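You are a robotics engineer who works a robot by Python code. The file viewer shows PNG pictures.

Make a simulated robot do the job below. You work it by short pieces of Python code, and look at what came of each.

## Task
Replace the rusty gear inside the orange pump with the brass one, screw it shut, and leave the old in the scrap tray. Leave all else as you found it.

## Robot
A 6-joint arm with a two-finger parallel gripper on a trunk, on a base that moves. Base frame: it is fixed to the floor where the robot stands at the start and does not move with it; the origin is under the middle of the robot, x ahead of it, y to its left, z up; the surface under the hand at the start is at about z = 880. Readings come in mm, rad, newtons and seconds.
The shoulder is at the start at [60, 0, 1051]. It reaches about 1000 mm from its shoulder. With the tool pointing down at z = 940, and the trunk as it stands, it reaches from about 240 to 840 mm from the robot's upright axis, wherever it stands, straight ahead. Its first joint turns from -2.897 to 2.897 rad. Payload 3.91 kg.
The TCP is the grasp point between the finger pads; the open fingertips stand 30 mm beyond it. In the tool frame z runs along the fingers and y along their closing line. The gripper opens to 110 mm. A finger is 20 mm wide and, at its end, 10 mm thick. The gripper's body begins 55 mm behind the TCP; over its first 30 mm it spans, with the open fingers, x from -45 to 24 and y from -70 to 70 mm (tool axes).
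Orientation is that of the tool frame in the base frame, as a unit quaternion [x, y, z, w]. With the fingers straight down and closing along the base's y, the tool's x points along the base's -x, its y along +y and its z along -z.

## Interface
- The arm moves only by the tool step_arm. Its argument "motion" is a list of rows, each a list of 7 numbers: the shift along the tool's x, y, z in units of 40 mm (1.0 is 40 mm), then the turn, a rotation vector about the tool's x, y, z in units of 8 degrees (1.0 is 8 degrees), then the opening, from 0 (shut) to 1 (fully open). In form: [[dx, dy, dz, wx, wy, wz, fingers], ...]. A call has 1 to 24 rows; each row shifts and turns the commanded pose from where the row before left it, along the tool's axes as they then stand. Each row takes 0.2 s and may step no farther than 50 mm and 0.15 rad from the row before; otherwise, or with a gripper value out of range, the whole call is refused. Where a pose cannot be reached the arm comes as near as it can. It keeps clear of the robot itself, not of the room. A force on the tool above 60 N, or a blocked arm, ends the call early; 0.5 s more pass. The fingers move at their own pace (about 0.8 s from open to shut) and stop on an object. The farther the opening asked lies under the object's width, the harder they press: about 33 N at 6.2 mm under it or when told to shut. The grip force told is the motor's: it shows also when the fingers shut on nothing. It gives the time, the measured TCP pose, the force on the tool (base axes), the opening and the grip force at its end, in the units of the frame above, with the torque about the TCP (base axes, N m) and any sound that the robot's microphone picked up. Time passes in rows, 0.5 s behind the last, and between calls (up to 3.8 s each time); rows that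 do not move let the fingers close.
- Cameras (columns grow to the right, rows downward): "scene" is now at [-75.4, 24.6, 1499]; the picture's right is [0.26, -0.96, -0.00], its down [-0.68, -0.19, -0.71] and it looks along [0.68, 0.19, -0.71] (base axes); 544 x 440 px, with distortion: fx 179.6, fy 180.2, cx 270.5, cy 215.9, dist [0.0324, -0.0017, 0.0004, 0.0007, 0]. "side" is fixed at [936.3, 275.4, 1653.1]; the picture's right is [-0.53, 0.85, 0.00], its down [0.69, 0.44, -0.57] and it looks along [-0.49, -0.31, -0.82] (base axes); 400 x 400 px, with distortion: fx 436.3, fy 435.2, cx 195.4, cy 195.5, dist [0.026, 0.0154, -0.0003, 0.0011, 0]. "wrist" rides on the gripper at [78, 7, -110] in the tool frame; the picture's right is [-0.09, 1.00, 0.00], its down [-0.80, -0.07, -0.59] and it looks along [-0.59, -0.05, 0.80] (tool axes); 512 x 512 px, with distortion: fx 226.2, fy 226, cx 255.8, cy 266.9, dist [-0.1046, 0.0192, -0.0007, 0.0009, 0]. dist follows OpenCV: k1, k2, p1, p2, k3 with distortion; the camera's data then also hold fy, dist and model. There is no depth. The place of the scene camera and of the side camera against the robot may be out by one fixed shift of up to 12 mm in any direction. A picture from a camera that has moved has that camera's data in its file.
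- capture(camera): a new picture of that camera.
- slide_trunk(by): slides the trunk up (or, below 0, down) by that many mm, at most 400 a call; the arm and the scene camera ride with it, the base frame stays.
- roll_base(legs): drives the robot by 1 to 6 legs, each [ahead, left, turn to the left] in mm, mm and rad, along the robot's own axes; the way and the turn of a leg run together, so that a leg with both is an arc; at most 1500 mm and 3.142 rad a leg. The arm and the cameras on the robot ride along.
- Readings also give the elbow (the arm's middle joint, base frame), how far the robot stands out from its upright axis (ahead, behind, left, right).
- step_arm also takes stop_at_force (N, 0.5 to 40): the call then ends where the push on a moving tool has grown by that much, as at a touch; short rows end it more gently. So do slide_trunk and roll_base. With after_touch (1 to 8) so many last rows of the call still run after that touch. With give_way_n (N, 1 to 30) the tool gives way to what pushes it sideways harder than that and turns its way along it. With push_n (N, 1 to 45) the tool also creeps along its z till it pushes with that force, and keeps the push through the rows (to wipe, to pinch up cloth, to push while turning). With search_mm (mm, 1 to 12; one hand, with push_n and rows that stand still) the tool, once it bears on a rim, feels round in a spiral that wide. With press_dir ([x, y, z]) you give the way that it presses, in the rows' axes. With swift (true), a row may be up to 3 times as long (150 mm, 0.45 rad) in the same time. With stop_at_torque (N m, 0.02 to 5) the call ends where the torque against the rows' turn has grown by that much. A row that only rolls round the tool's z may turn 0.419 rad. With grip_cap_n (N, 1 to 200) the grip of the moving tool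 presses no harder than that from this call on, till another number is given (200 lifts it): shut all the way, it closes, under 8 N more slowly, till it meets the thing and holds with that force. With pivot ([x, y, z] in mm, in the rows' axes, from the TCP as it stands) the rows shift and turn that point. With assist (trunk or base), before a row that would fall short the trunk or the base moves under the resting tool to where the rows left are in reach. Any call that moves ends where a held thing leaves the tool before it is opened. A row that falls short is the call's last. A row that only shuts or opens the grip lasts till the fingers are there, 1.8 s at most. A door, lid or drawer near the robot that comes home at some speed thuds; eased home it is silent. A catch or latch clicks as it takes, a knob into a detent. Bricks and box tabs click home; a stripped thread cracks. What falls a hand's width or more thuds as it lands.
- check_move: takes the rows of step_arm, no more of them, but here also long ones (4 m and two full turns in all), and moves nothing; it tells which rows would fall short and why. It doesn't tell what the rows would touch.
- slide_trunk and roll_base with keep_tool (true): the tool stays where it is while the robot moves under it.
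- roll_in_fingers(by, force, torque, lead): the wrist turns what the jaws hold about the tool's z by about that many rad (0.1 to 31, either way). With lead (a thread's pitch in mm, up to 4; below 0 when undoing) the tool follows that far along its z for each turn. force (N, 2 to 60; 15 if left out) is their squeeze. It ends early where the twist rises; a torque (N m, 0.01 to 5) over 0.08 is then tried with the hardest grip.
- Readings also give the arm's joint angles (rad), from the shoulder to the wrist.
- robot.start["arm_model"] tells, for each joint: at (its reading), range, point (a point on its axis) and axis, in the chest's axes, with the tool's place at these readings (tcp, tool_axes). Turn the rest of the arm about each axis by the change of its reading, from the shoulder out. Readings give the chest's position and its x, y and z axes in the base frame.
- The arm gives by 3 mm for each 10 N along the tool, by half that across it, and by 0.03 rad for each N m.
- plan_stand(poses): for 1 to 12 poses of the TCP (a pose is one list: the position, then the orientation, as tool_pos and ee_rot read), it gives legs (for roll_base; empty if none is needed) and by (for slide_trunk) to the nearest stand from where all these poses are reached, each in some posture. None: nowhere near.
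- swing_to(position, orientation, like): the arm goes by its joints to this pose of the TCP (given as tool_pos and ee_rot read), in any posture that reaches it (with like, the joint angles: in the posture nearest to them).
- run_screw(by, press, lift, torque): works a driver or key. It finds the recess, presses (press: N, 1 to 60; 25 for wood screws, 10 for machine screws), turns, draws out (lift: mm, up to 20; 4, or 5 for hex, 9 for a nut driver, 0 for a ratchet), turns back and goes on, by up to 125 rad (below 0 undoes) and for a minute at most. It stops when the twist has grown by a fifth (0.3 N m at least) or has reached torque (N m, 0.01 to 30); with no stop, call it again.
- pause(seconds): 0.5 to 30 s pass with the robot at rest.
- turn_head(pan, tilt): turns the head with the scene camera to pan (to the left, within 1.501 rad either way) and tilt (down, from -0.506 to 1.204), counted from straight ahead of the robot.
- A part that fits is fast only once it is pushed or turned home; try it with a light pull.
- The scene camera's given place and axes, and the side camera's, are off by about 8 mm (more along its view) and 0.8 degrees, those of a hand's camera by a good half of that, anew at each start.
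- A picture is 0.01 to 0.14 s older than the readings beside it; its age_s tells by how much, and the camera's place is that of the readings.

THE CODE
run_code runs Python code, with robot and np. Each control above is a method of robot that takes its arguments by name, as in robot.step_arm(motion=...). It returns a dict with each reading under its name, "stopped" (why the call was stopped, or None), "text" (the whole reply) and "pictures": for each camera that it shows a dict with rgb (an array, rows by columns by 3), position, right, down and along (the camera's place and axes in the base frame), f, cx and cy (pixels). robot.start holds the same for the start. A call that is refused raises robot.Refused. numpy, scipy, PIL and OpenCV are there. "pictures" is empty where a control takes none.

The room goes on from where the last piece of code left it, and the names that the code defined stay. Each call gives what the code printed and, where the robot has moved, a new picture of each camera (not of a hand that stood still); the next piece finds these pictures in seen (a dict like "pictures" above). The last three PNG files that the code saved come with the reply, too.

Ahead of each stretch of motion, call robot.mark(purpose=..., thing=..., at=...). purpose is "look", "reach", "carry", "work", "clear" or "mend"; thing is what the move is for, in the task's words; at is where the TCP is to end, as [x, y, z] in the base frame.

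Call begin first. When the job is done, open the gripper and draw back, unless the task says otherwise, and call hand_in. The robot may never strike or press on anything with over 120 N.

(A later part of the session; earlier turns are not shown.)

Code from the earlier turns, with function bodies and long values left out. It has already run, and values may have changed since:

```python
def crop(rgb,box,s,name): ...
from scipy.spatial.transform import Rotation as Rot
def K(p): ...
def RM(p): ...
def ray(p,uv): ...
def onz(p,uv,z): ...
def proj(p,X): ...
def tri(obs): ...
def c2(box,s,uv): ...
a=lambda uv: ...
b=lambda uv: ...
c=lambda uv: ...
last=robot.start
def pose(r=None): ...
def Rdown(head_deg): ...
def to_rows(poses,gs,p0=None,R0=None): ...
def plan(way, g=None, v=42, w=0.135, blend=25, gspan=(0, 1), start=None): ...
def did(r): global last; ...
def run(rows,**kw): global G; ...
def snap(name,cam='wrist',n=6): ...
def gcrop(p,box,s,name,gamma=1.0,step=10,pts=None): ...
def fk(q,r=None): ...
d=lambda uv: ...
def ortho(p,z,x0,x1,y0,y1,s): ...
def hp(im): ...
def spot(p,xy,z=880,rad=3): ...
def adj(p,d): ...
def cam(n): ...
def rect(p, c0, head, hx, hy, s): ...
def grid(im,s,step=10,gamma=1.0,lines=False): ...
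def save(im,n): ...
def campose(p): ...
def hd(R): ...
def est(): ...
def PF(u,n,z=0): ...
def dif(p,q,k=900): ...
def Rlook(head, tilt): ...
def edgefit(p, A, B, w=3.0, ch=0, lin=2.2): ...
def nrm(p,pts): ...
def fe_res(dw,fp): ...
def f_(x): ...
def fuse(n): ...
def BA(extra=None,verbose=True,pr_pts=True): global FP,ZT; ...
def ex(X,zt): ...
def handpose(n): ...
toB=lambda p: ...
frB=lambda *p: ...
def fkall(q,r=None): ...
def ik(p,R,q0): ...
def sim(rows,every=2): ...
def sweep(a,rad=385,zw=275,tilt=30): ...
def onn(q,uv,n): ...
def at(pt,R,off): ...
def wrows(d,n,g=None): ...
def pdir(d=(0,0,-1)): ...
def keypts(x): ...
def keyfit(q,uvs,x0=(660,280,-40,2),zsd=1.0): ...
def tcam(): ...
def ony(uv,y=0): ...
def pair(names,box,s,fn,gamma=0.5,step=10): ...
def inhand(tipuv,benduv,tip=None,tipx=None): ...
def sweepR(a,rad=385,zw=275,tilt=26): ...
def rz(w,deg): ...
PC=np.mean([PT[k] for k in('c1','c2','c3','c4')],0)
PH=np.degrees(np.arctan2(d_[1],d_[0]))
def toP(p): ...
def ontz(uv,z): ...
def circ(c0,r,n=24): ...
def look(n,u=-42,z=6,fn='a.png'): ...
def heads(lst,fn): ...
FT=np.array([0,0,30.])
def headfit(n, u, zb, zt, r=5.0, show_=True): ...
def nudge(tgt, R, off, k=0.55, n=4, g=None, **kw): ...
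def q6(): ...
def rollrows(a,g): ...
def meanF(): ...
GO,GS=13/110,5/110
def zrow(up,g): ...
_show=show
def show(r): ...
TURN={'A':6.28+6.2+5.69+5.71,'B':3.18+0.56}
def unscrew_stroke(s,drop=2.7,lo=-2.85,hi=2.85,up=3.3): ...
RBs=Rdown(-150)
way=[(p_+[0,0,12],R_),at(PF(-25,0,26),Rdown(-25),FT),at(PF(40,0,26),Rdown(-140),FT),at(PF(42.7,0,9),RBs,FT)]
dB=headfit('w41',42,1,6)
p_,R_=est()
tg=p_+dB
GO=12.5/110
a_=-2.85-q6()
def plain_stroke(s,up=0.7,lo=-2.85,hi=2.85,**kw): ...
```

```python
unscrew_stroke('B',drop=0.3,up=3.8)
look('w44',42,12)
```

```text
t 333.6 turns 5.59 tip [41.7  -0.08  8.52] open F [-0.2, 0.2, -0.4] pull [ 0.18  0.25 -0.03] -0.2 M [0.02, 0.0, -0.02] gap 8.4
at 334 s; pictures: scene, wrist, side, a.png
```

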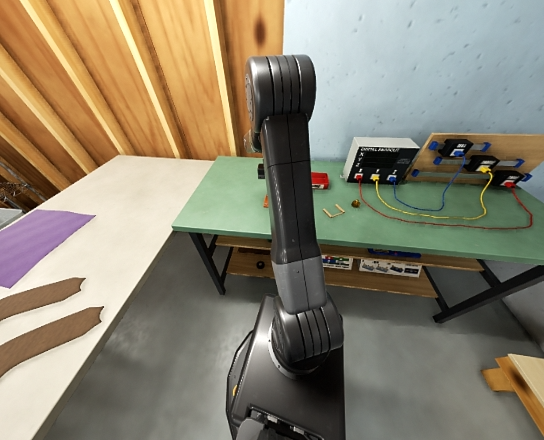

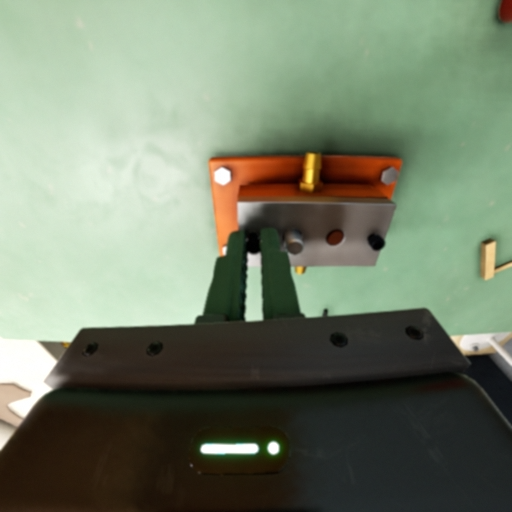

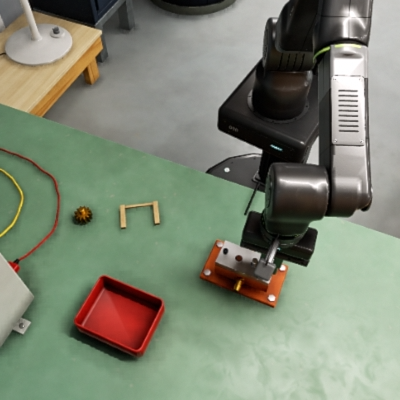

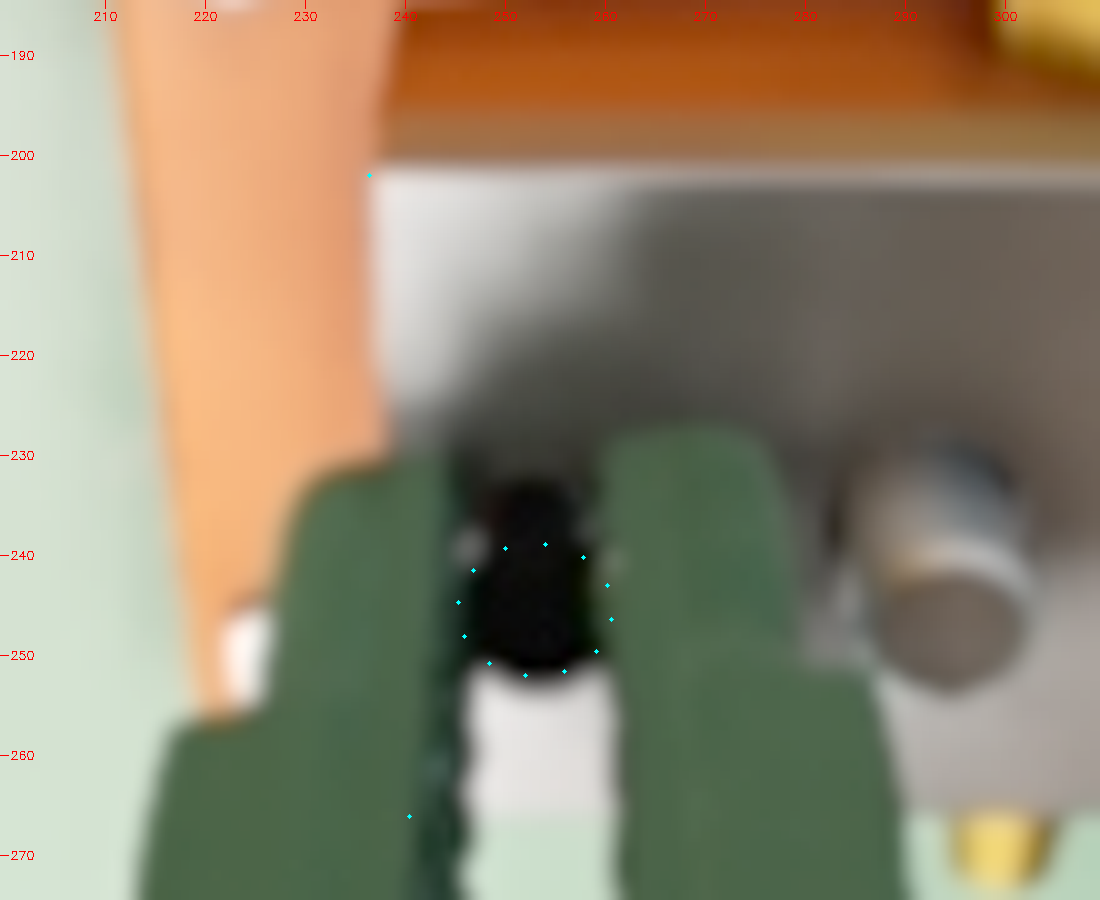

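```python
QUIET=False
def onP(q,uv,ax,val):
    o,d=ray(q,uv); o=toP(o); d=Rot.from_euler('z',PH,degrees=True).inv().apply(d); return o+d*(val-o[ax])/d[ax]
for n,top,bot,ax in(('w26',(295,257.8),(294,248.3),0),('w44',(285,201),(285,195.3),1),('w35',(250,227.3),(250,219.7),0)):
    q=cam(n); t_=onP(q,top,2,0); print(n,t_,onP(q,bot,ax,t_[ax]))
r=run([zrow(-1.1,GS)]*2+[zrow(0,GO)])
p_,R_=est(); RCv=Rdown(PH-180)
robot.mark(purpose='reach',thing='pump cover',at=at(PF(0,0,-7),RCv,FT)[0].tolist())
way=[(p_+[0,0,14],R_),at(PF(34,0,27),Rdown(-5),FT),at(PF(3,0,27),Rdown(PH-176),FT),at(PF(0,0,5),RCv,FT)]
r=run(plan(way,g=62/110,v=12,w=0.145,start=est(),blend=5,gspan=(0.25,0.7)))
p_,R_=est(); print(toP(p_+R_.apply(FT)))
w45=snap('w45'); fuse('w45')
gcrop(w45,(170,150,340,320),6,'a.png',0.8,10,pts=proj(cam('w45'),[PF(u,n) for u in(-52,52) for n in(-25,25)]))
```

```text
w26 [-52.34  16.7    0.  ] [-52.34  17.64 -11.57]
w44 [ 21.4 -25.2   0. ] [ 20.14 -25.2  -10.89]
w35 [-53.23  -1.18   0.  ] [-53.23  -1.42 -11.57]
t 334.4 pos [569.2 211.2 965.5] head 12.9 z [0.003, -0.006, -1.0] F [0.1, 0.2, -0.3] M [0.01, 0.03, -0.02] gap 12.4 grip 0.1 q [-0.515, 0.714, 0.0, 1.311, -0.007, 1.115, -2.848] stopped None
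   > joints allow a turn about the tool's z of: [5.76, -0.175]
t 337.8 pos [575.8 171.1 964.1] head -81.2 z [-0.005, -0.003, -1.0] F [-0.7, 0.0, 0.4] M [0.03, 0.03, 0.01] gap 62.2 grip 0.2 q [-0.44, 0.702, 0.0, 1.333, 0.002, 1.108, -1.285] stopped None
   > joints allow a turn about the tool's z of: [4.189, -1.745]
[0.28 0.26 4.32]
at 338 s; pictures: scene, wrist, side, a.png
```

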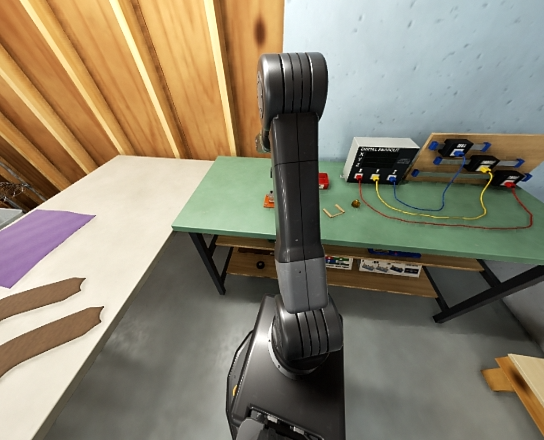

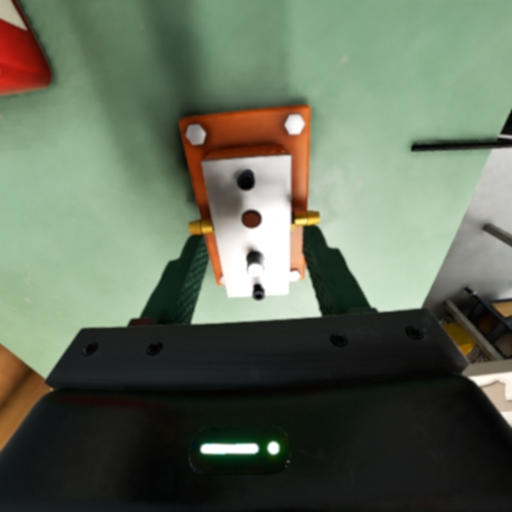

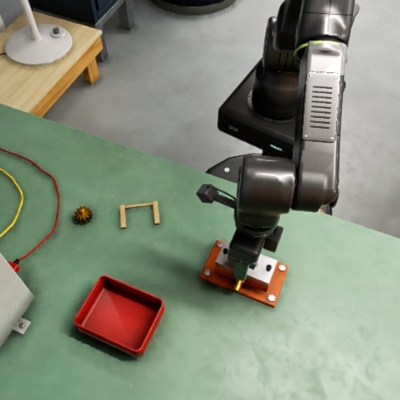

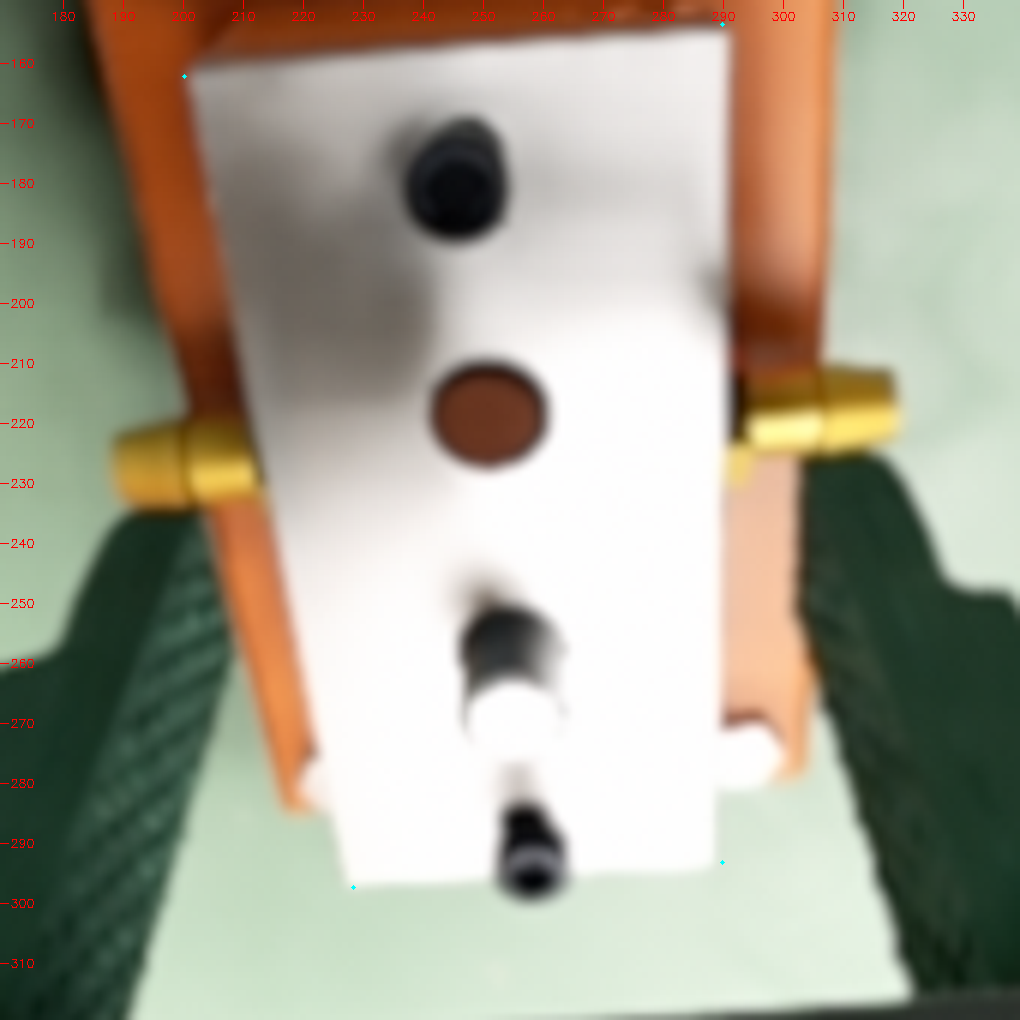

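```python
r=nudge(PF(0,0.2,-7.3),RCv,FT,n=3,g=57/110)
r=run([zrow(0,0)])
w46=snap('w46',n=4); fuse('w46'); COVER_ON=est()
robot.mark(purpose='carry',thing='pump cover',at=(COVER_ON[0]+[0,0,40]).tolist())
r=run(wrows([0,0,8],4),stop_at_force=15)
p_,R_=est(); print(toP(p_+R_.apply(FT)))
w47=snap('w47',n=4); fuse('w47')
pair(['w46','w47'],(170,100,340,320),5,'a.png',0.8)
```

```text
t 338.9 pos [575.7 172.9 955.3] head -81.2 z [0.003, 0.0, -1.0] F [0.3, 0.1, 0.1] M [0.01, -0.02, -0.01] gap 57.3 grip 0.1 q [-0.443, 0.716, 0.0, 1.347, 0.0, 1.075, -1.279] stopped None
   > joints allow a turn about the tool's z of: [4.189, -1.745]
  at [ 1.81  0.05 -5.41]
t 339.9 pos [575.8 173.  955.5] head -81.2 z [0.0, -0.0, -1.0] F [-0.2, -0.1, 0.3] M [0.03, -0.03, -0.04] gap 49.7 grip 33.3 q [-0.443, 0.717, 0.0, 1.344, 0.0, 1.08, -1.279] stopped None
   > mean force: [-0.26, -0.13, 0.03]
   > joints allow a turn about the tool's z of: [4.189, -1.745]
t 341.1 pos [576.3 172.2 961.4] head -81.2 z [-0.001, -0.002, -1.0] F [-0.7, 0.8, -1.3] M [0.0, -0.02, -0.01] gap 49.7 grip 33.5 q [-0.443, 0.707, 0.0, 1.335, 0.0, 1.1, -1.281] stopped None
   > joints allow a turn about the tool's z of: [4.189, -1.745]
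[ 0.81 -0.13  2.02]
at 341 s; pictures: scene, wrist, side, a.png
```

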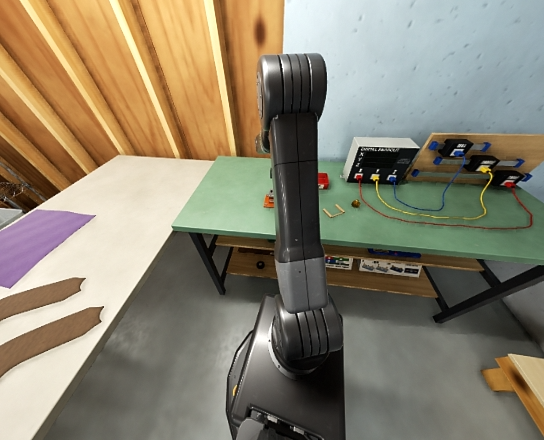

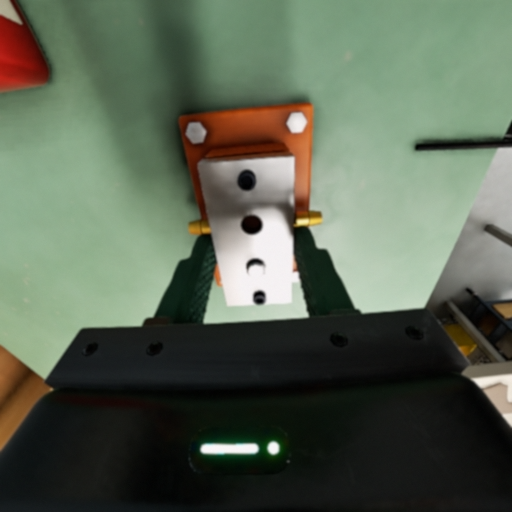

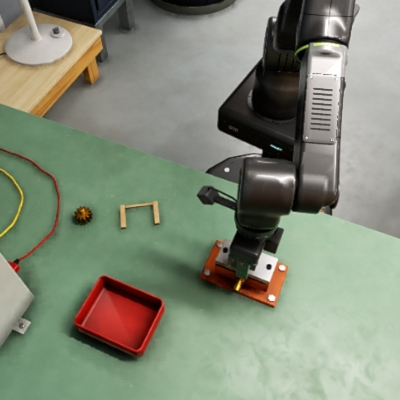

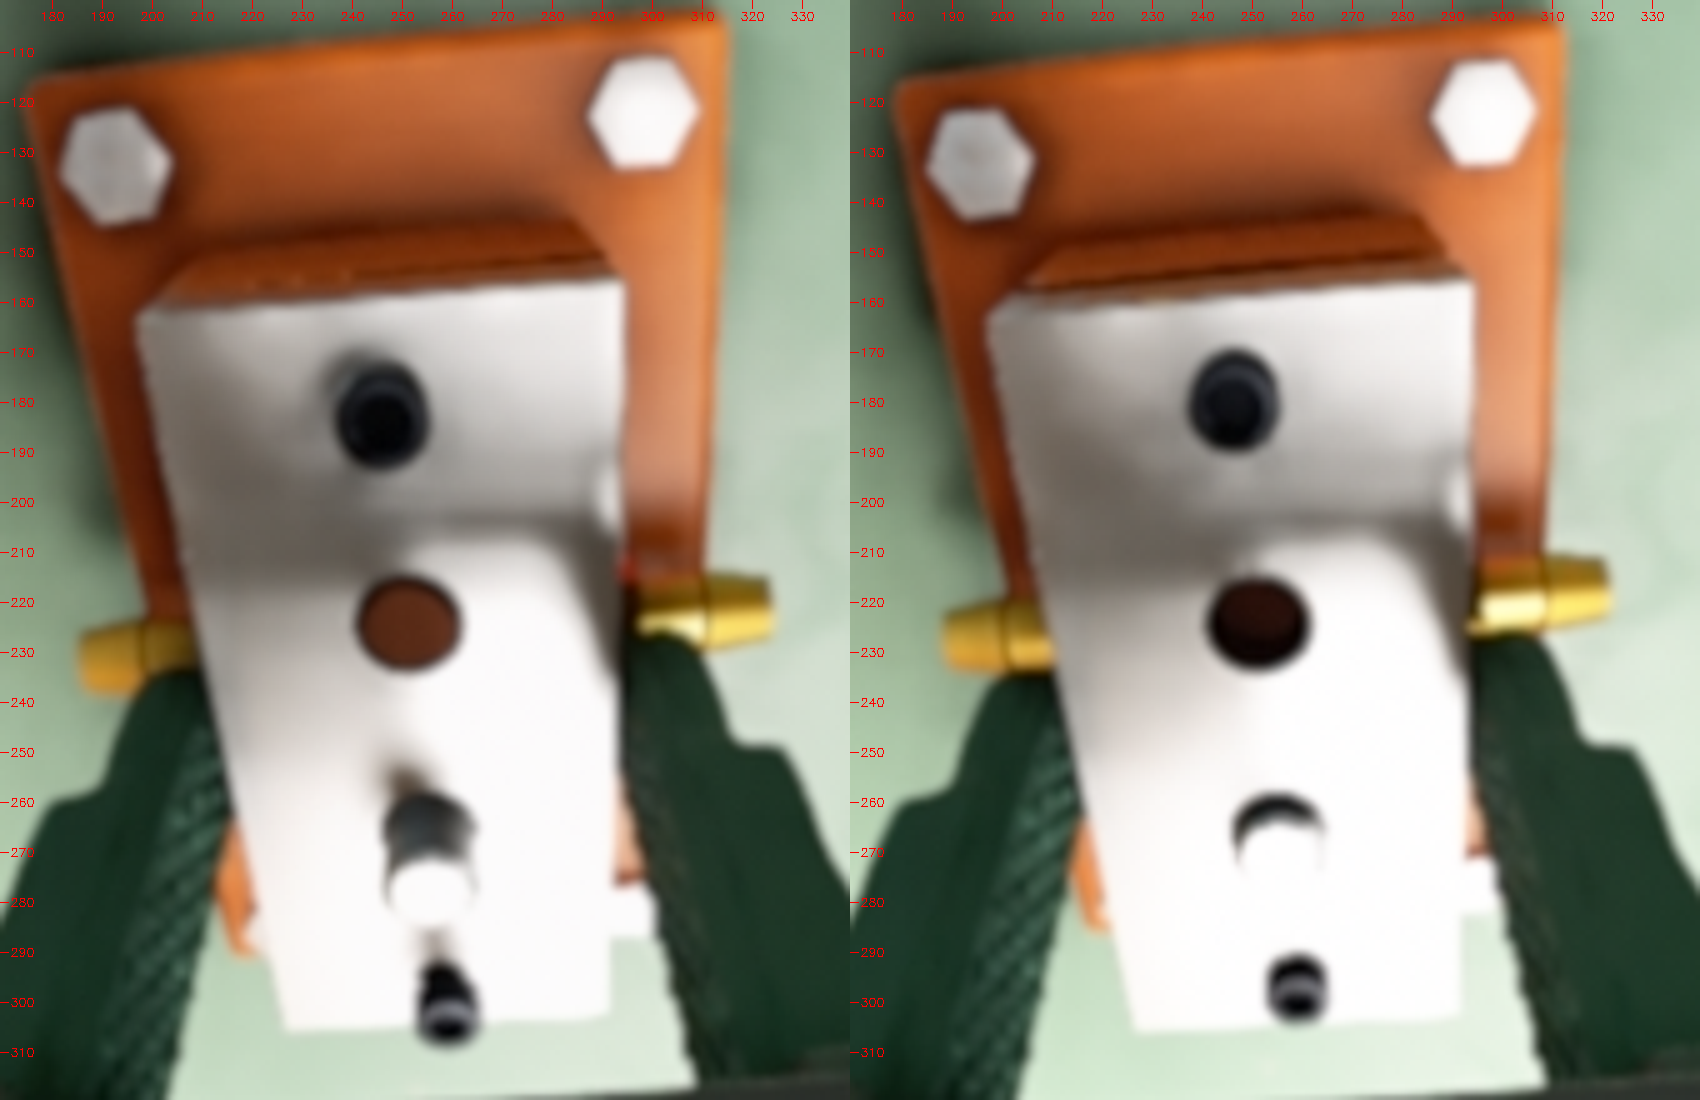

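```python
r=run(wrows([0,0,25],8),stop_at_force=10)
p_,R_=est(); print(toP(p_+R_.apply(FT)))
w48=snap('w48',n=4); fuse('w48')
if not r['stopped']:
    zc=880+12-PC[2]-5.4
    robot.mark(purpose='carry',thing='pump cover',at=at(PF(145,0,zc),RCv,FT)[0].tolist())
    way=[at(PF(1,0,42),RCv,FT),at(PF(145,0,42),RCv,FT),at(PF(145,0,zc+9),RCv,FT)]
    r=run(plan(way,v=24,start=est(),blend=14))
    r=run(wrows([0,0,-14],10),stop_at_force=4)
    p_,R_=est(); print(toP(p_+R_.apply(FT)),zc)
w49=snap('w49',n=6); fuse('w49')
pair(['w48','w49'],(170,0,340,320),4,'a.png',0.8)
s6=snap('s6','side'); gcrop(s6,(192,232,296,314),10,'b.png',0.8,10)
```

```text
t 343.0 pos [575.4 173.5 985.7] head -81.2 z [0.0, -0.003, -1.0] F [-0.2, -0.1, -2.8] M [0.04, -0.02, -0.03] gap 49.7 grip 33.4 q [-0.443, 0.674, 0.0, 1.314, -0.002, 1.154, -1.279] stopped None
   > joints allow a turn about the tool's z of: [4.189, -1.745]
[ 2.01  0.15 25.35]
t 345.7 pos [555.4 316.3 927.9] head -81.7 z [-0.005, 0.007, -1.0] F [0.0, 0.3, -1.7] M [0.0, 0.02, -0.01] gap 49.7 grip 33.3 q [-0.675, 0.833, 0.0, 1.21, 0.009, 1.096, -1.044] stopped None
   > joints allow a turn about the tool's z of: [4.014, -1.92]
t 348.0 pos [555.4 315.3 913.7] head -81.7 z [-0.002, 0.007, -1.0] F [-0.4, -0.9, 0.2] M [-0.04, -0.02, 0.01] gap 49.7 grip 33.0 q [-0.675, 0.85, 0.0, 1.222, 0.007, 1.066, -1.044] stopped None
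   > joints allow a turn about the tool's z of: [4.014, -1.92]
[145.74  -1.08 -45.54] -43.455639764288115
at 348 s; pictures: scene, wrist, side, a.png, b.png
```

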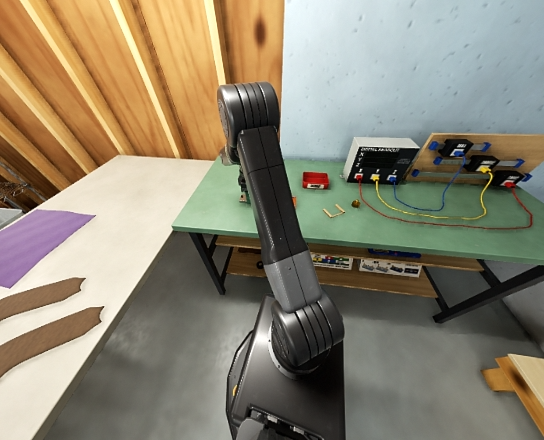

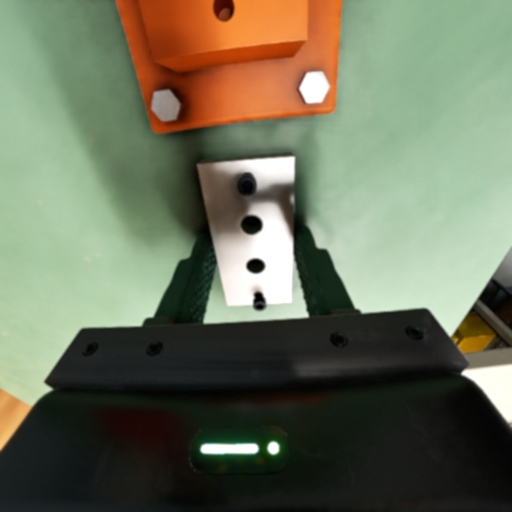

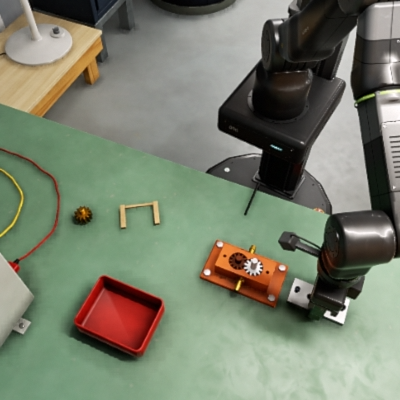

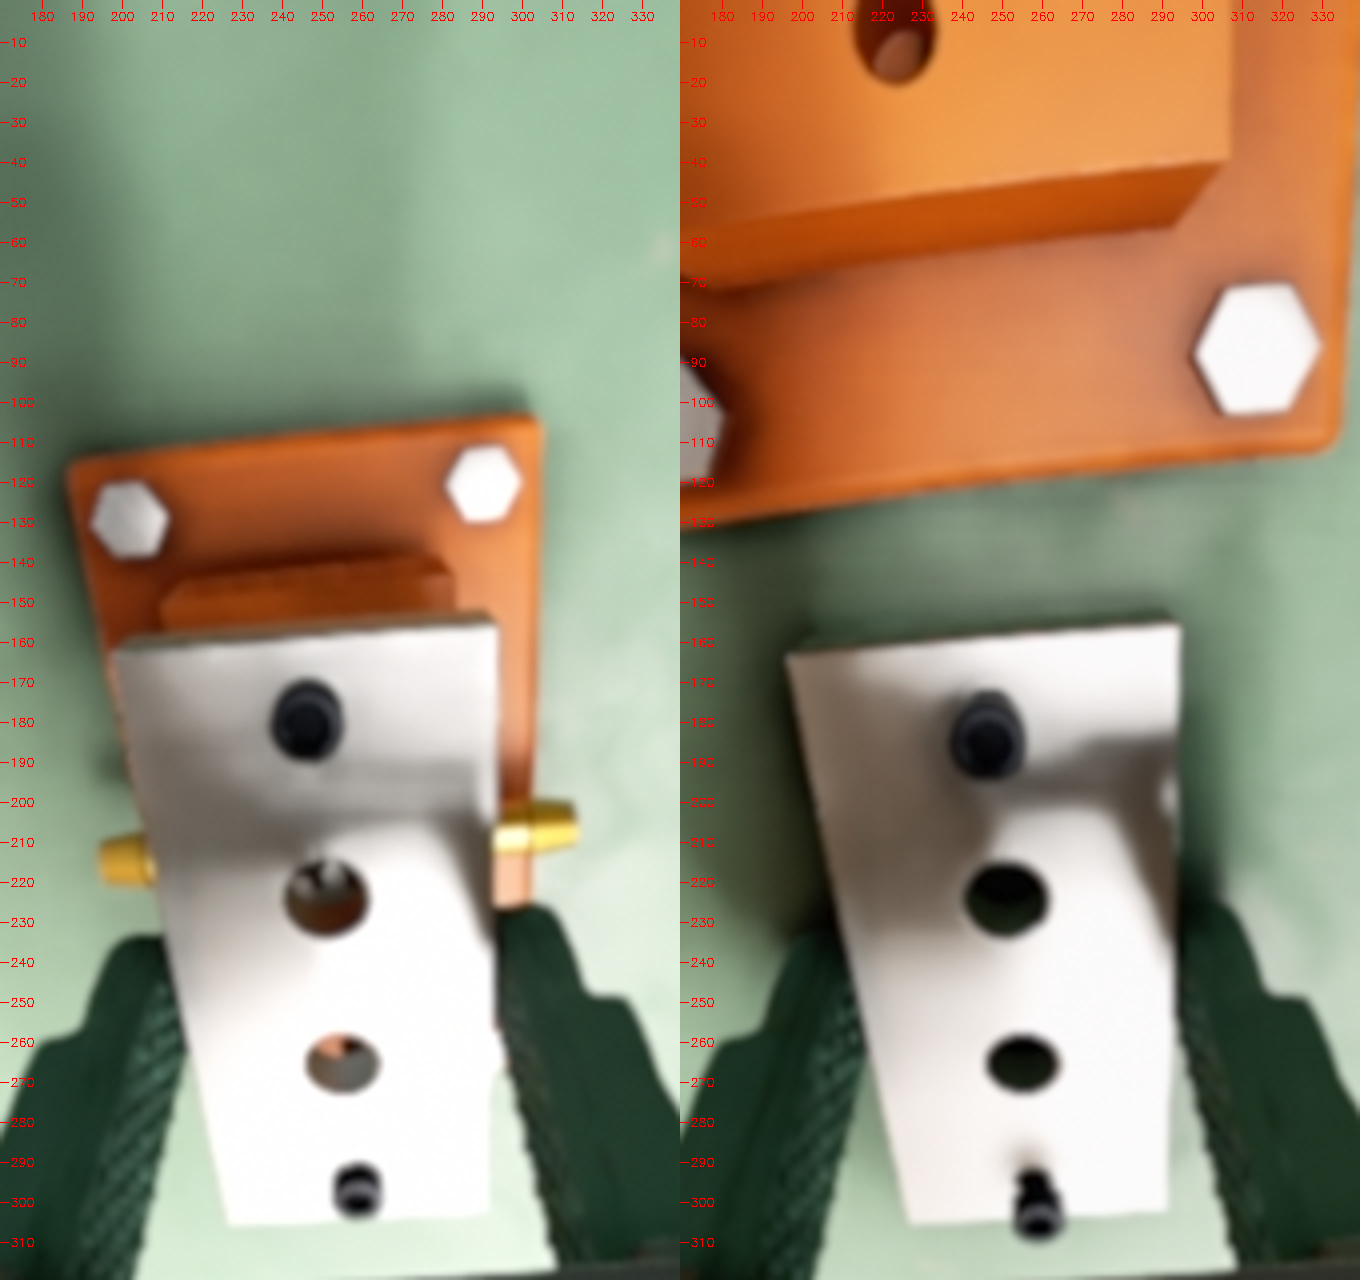

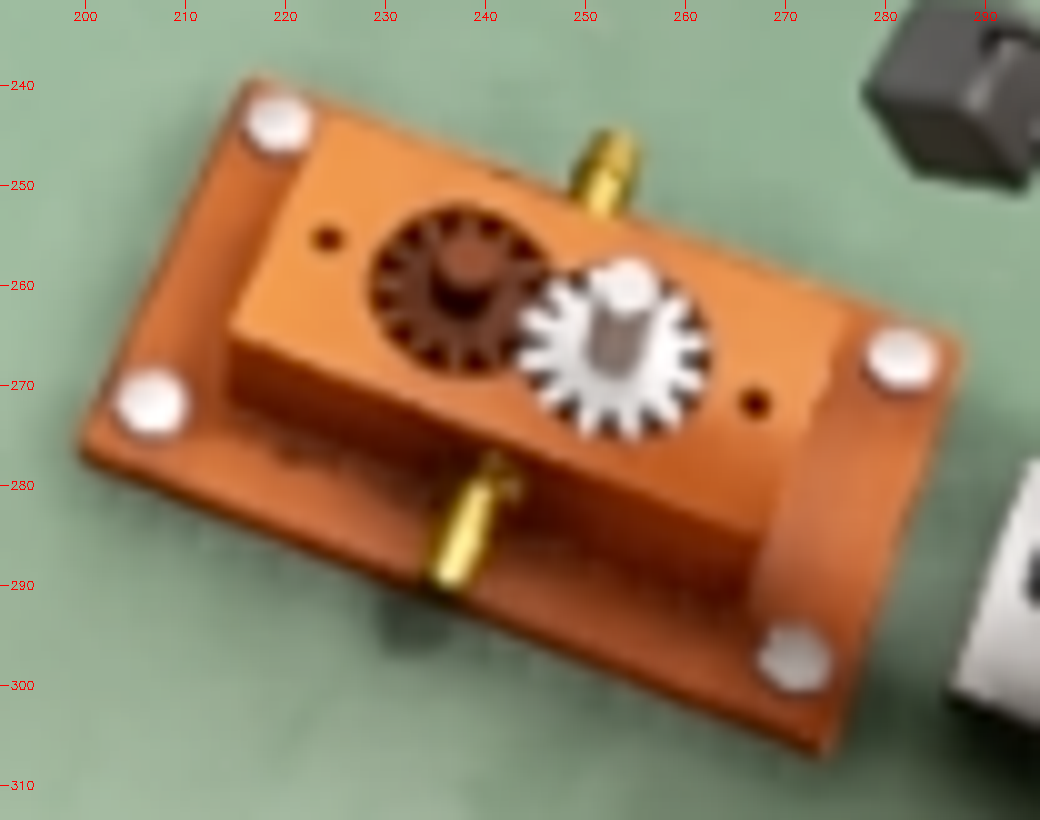

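```python
COVER_OFF=est()
robot.mark(purpose='reach',thing='rusty gear',at=at(PF(-15,0,-9),RCv,FT)[0].tolist())
r=run([zrow(0,60/110)]+[[*x[:6],60/110] for x in plan([at(PF(145,0,-20),RCv,FT),at(PF(120,0,15),RCv,FT),at(PF(62,0,25),RCv,FT)],v=22,start=est(),blend=14)])
w50=snap('w50',n=8); fuse('w50')
save(grid(rect(cam('w50'),PF(0,0,-12),PH,56,30,10),10,5,0.6),'a.png')
way=[at(PF(-15,0,25),RCv,FT),at(PF(-15,0,4),RCv,FT)]
r=run(plan(way,g=22/110,v=18,start=est(),blend=8,gspan=(0,0.7)))
p_,R_=est(); print(toP(p_+R_.apply(FT)))
w51=snap('w51',n=6); fuse('w51')
gcrop(w51,(200,170,310,300),8,'b.png',0.6,10,pts=proj(cam('w51'),circ(PF(-15,0,-0.5),6,12)))
```

```text
t 350.4 pos [566.9 232.  983.2] head -81.2 z [0.006, -0.002, -1.0] F [0.8, 0.3, -0.1] M [-0.01, -0.02, -0.01] gap 59.7 grip 0.0 q [-0.548, 0.703, 0.0, 1.271, -0.005, 1.162, -1.175] stopped None
   > joints allow a turn about the tool's z of: [4.189, -1.745]
t 352.2 pos [578.1 154.7 964.4] head -81.7 z [0.002, -0.004, -1.0] F [-0.4, -0.3, -1.2] M [-0.02, 0.0, 0.02] gap 21.9 grip 0.1 q [-0.412, 0.696, 0.0, 1.347, -0.003, 1.098, -1.302] stopped None
   > joints allow a turn about the tool's z of: [4.189, -1.571]
[-16.74   0.41   4.37]
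at 352 s; pictures: scene, wrist, side, a.png, b.png
```

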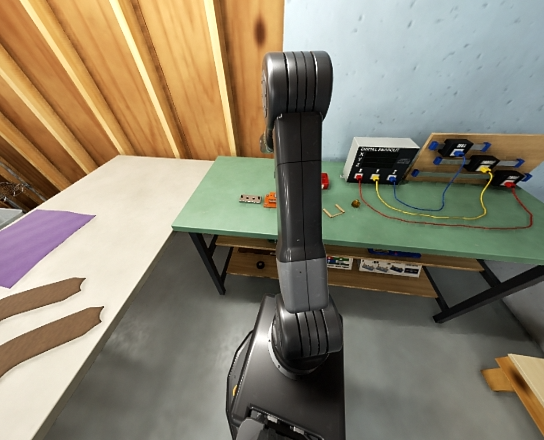

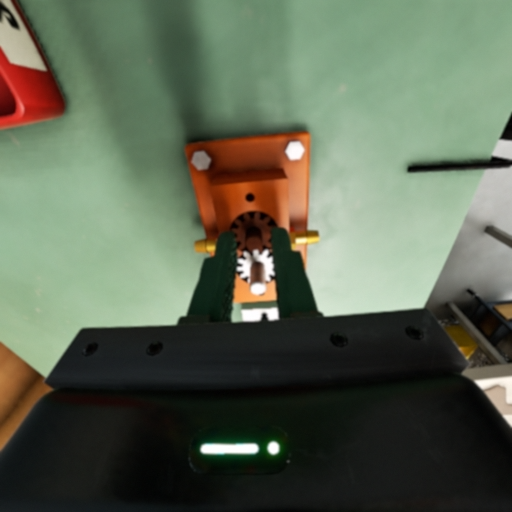

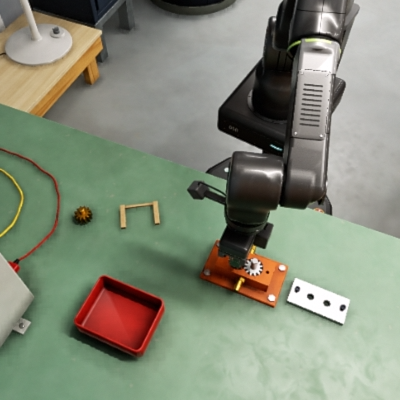

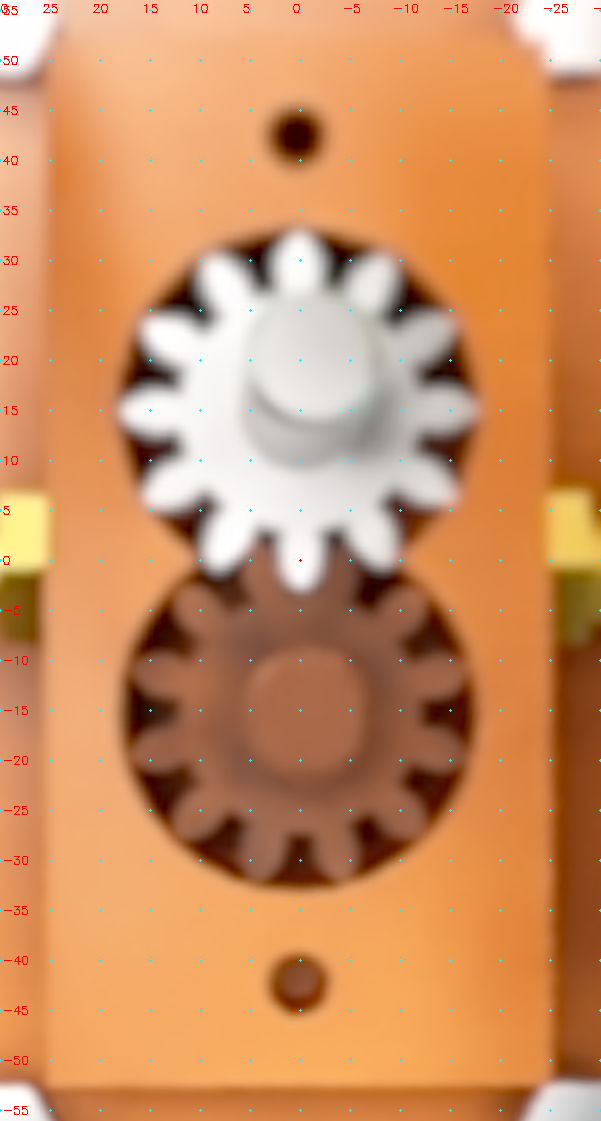

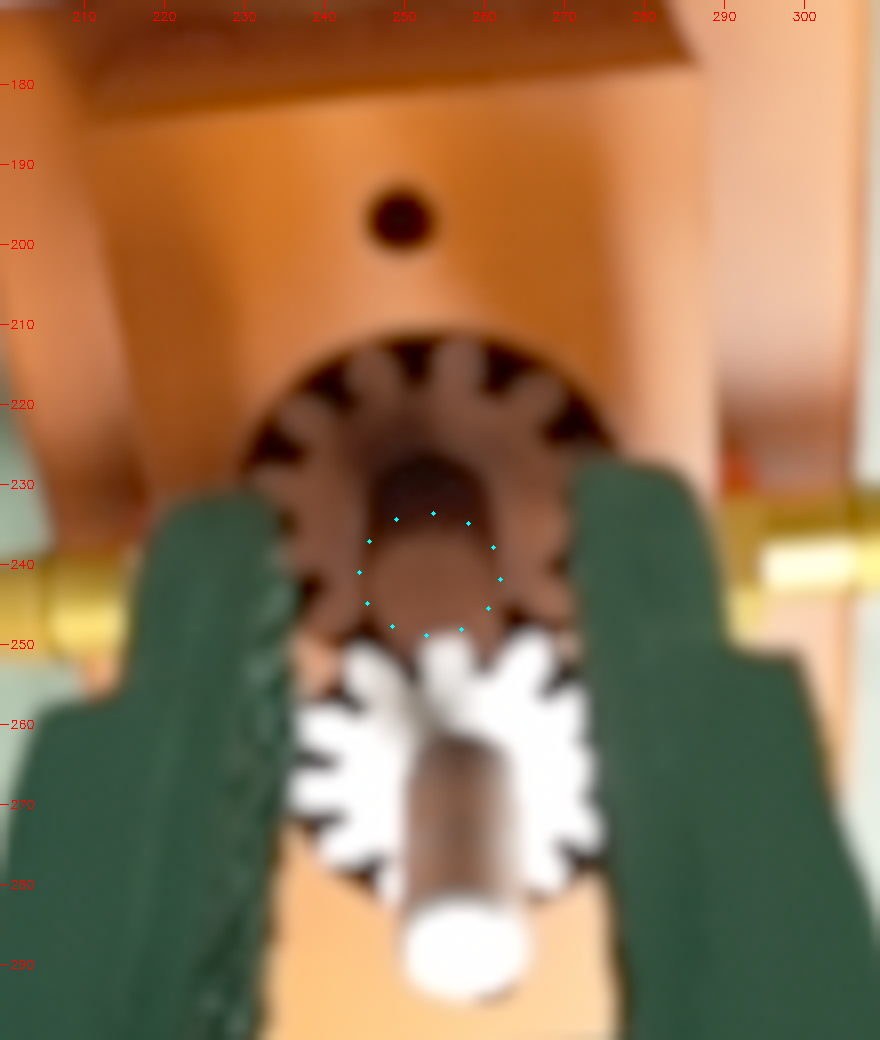

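```python
r=nudge(PF(-14.6,0.3,-8.3),RCv,FT,n=3,g=18/110)
r=run([zrow(0,8/110)])
w52=snap('w52',n=4); fuse('w52')
robot.mark(purpose='carry',thing='rusty gear',at=[772,25,935])
r=run(wrows([0,0,30],8),stop_at_force=10)
p_,R_=est(); print(toP(p_+R_.apply(FT)))
w53=snap('w53',n=4); fuse('w53')
pair(['w52','w53'],(190,140,320,310),6,'a.png',0.7)
s7=snap('s7','side'); q=cam('s7'); TR=[onz(q,uv,920) for uv in[(103,275.5),(164,300),(139,354),(74.5,322)]]; print(np.array(TR),np.mean(TR,0))
gcrop(s7,(192,212,296,314),9,'b.png',0.8,10)
```

```text
t 353.2 pos [576.7 157.6 951.3] head -81.7 z [-0.002, 0.007, -1.0] F [1.1, 0.1, 0.3] M [-0.01, 0.01, -0.05] gap 17.6 grip 0.1 q [-0.414, 0.714, 0.0, 1.36, 0.005, 1.068, -1.304] stopped None
   > joints allow a turn about the tool's z of: [4.189, -1.571]
  at [-13.37   1.43  -8.72]
t 354.3 pos [578.2 158.6 950.5] head -81.7 z [-0.0, 0.006, -1.0] F [3.2, 2.0, 0.4] M [0.11, -0.01, 0.0] gap 11.6 grip 15.2 q [-0.415, 0.712, 0.0, 1.36, 0.005, 1.066, -1.304] stopped None
   > mean force: [1.29, 0.3, 0.2]
   > joints allow a turn about the tool's z of: [4.189, -1.571]
t 356.3 pos [576.8 156.2 980.7] head -81.7 z [-0.0, 0.006, -1.0] F [-0.6, -0.5, -2.1] M [0.01, -0.02, -0.01] gap 11.5 grip 15.5 q [-0.414, 0.674, 0.0, 1.33, 0.005, 1.134, -1.306] stopped None
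   > joints allow a turn about the tool's z of: [4.189, -1.571]
[-14.31   0.91  20.95]
[[736.11 -37.35 920.  ]
 [715.63  83.26 920.  ]
 [813.56 100.98 920.  ]
 [828.97 -23.77 920.  ]] [773.57  30.78 920.  ]
at 356 s; pictures: scene, wrist, side, a.png, b.png
```

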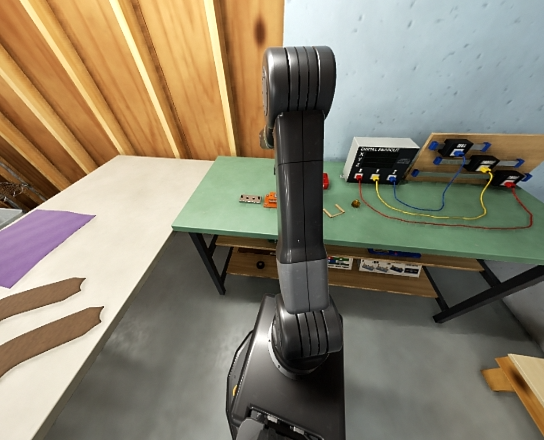

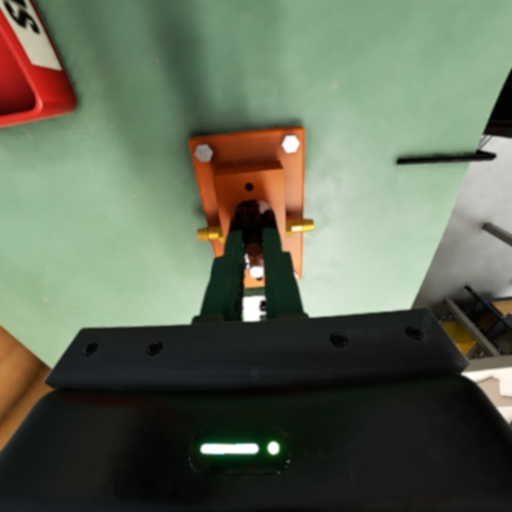

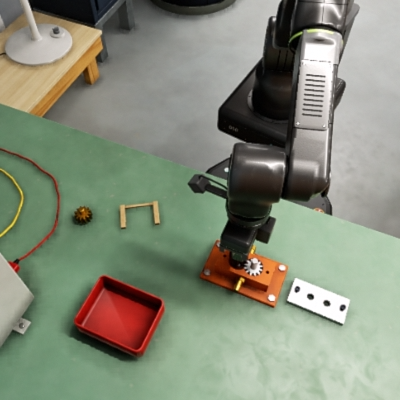

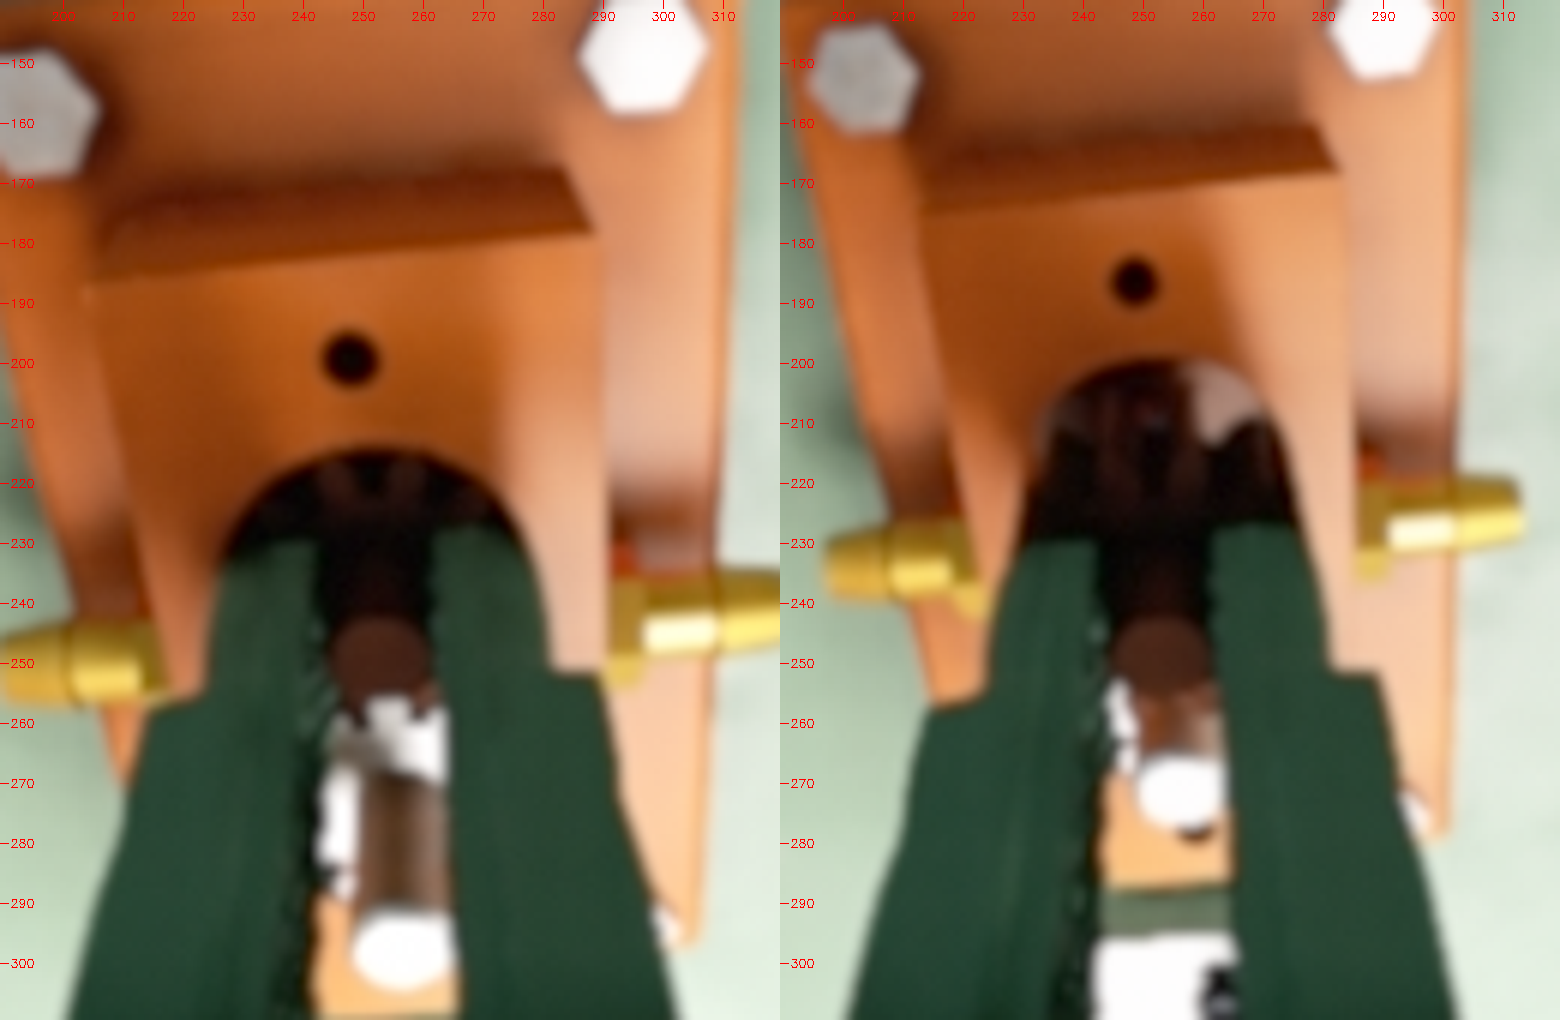

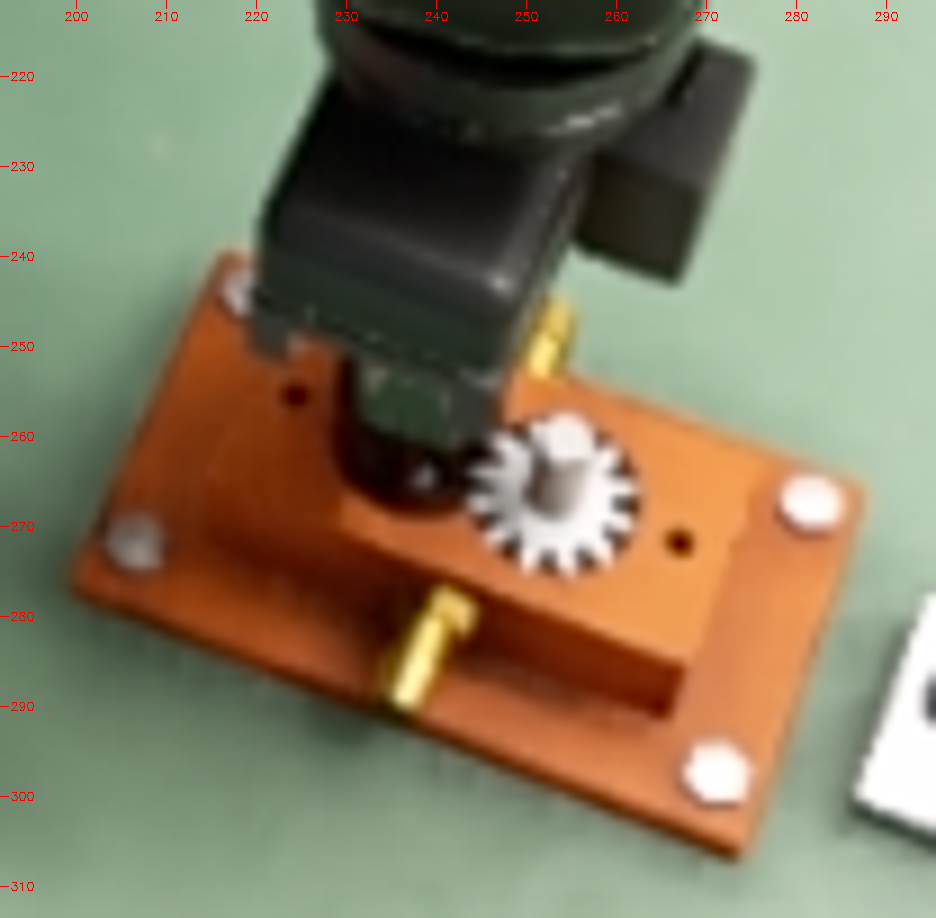

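```python
p_,R_=est(); Rt=Rdown(-90)
way=[(p_+[3,-3,22],R_),(np.array([768,30,1002.]),Rt),(np.array([768,30,946.]),Rt)]
rows=plan(way,v=28,start=est(),blend=18); ck=robot.check_move(motion=rows)['text']; print(ck)
if 'every row is in reach' in ck:
    r=run(rows)
    if not r['stopped']: r=run(wrows([0,0,-20],10),stop_at_force=2.5)
    print(est()[0])
w54=snap('w54',n=4); fuse('w54')
```

```text
every row is in reach
t 359.2 pos [769.9  29.4 947.1] head -89.5 z [-0.004, -0.01, -1.0] F [0.2, 0.4, -1.1] M [-0.02, 0.0, 0.0] gap 11.5 grip 15.2 q [-0.136, 1.087, 0.0, 0.646, -0.007, 1.41, -1.442] stopped None
   > joints allow a turn about the tool's z of: [4.363, -1.571]
t 361.2 pos [769.   30.5 934. ] head -89.5 z [-0.004, -0.01, -1.0] F [0.1, -0.6, -0.1] M [0.01, 0.03, -0.03] gap 11.5 grip 15.6 q [-0.136, 1.096, 0.0, 0.66, -0.007, 1.388, -1.44] stopped stopped in row 8: the force on the tool changed by as much as was asked; the commanded pose now lies on the row's line, as far along as the tool got
   > joints allow a turn about the tool's z of: [4.363, -1.571]
   > stopped in row 8: the force on the tool changed by as much as was asked; the commanded pose now lies on the row's line, as far along as the tool got
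[768.21  29.72 935.17]
at 361 s; pictures: scene, wrist, side
```

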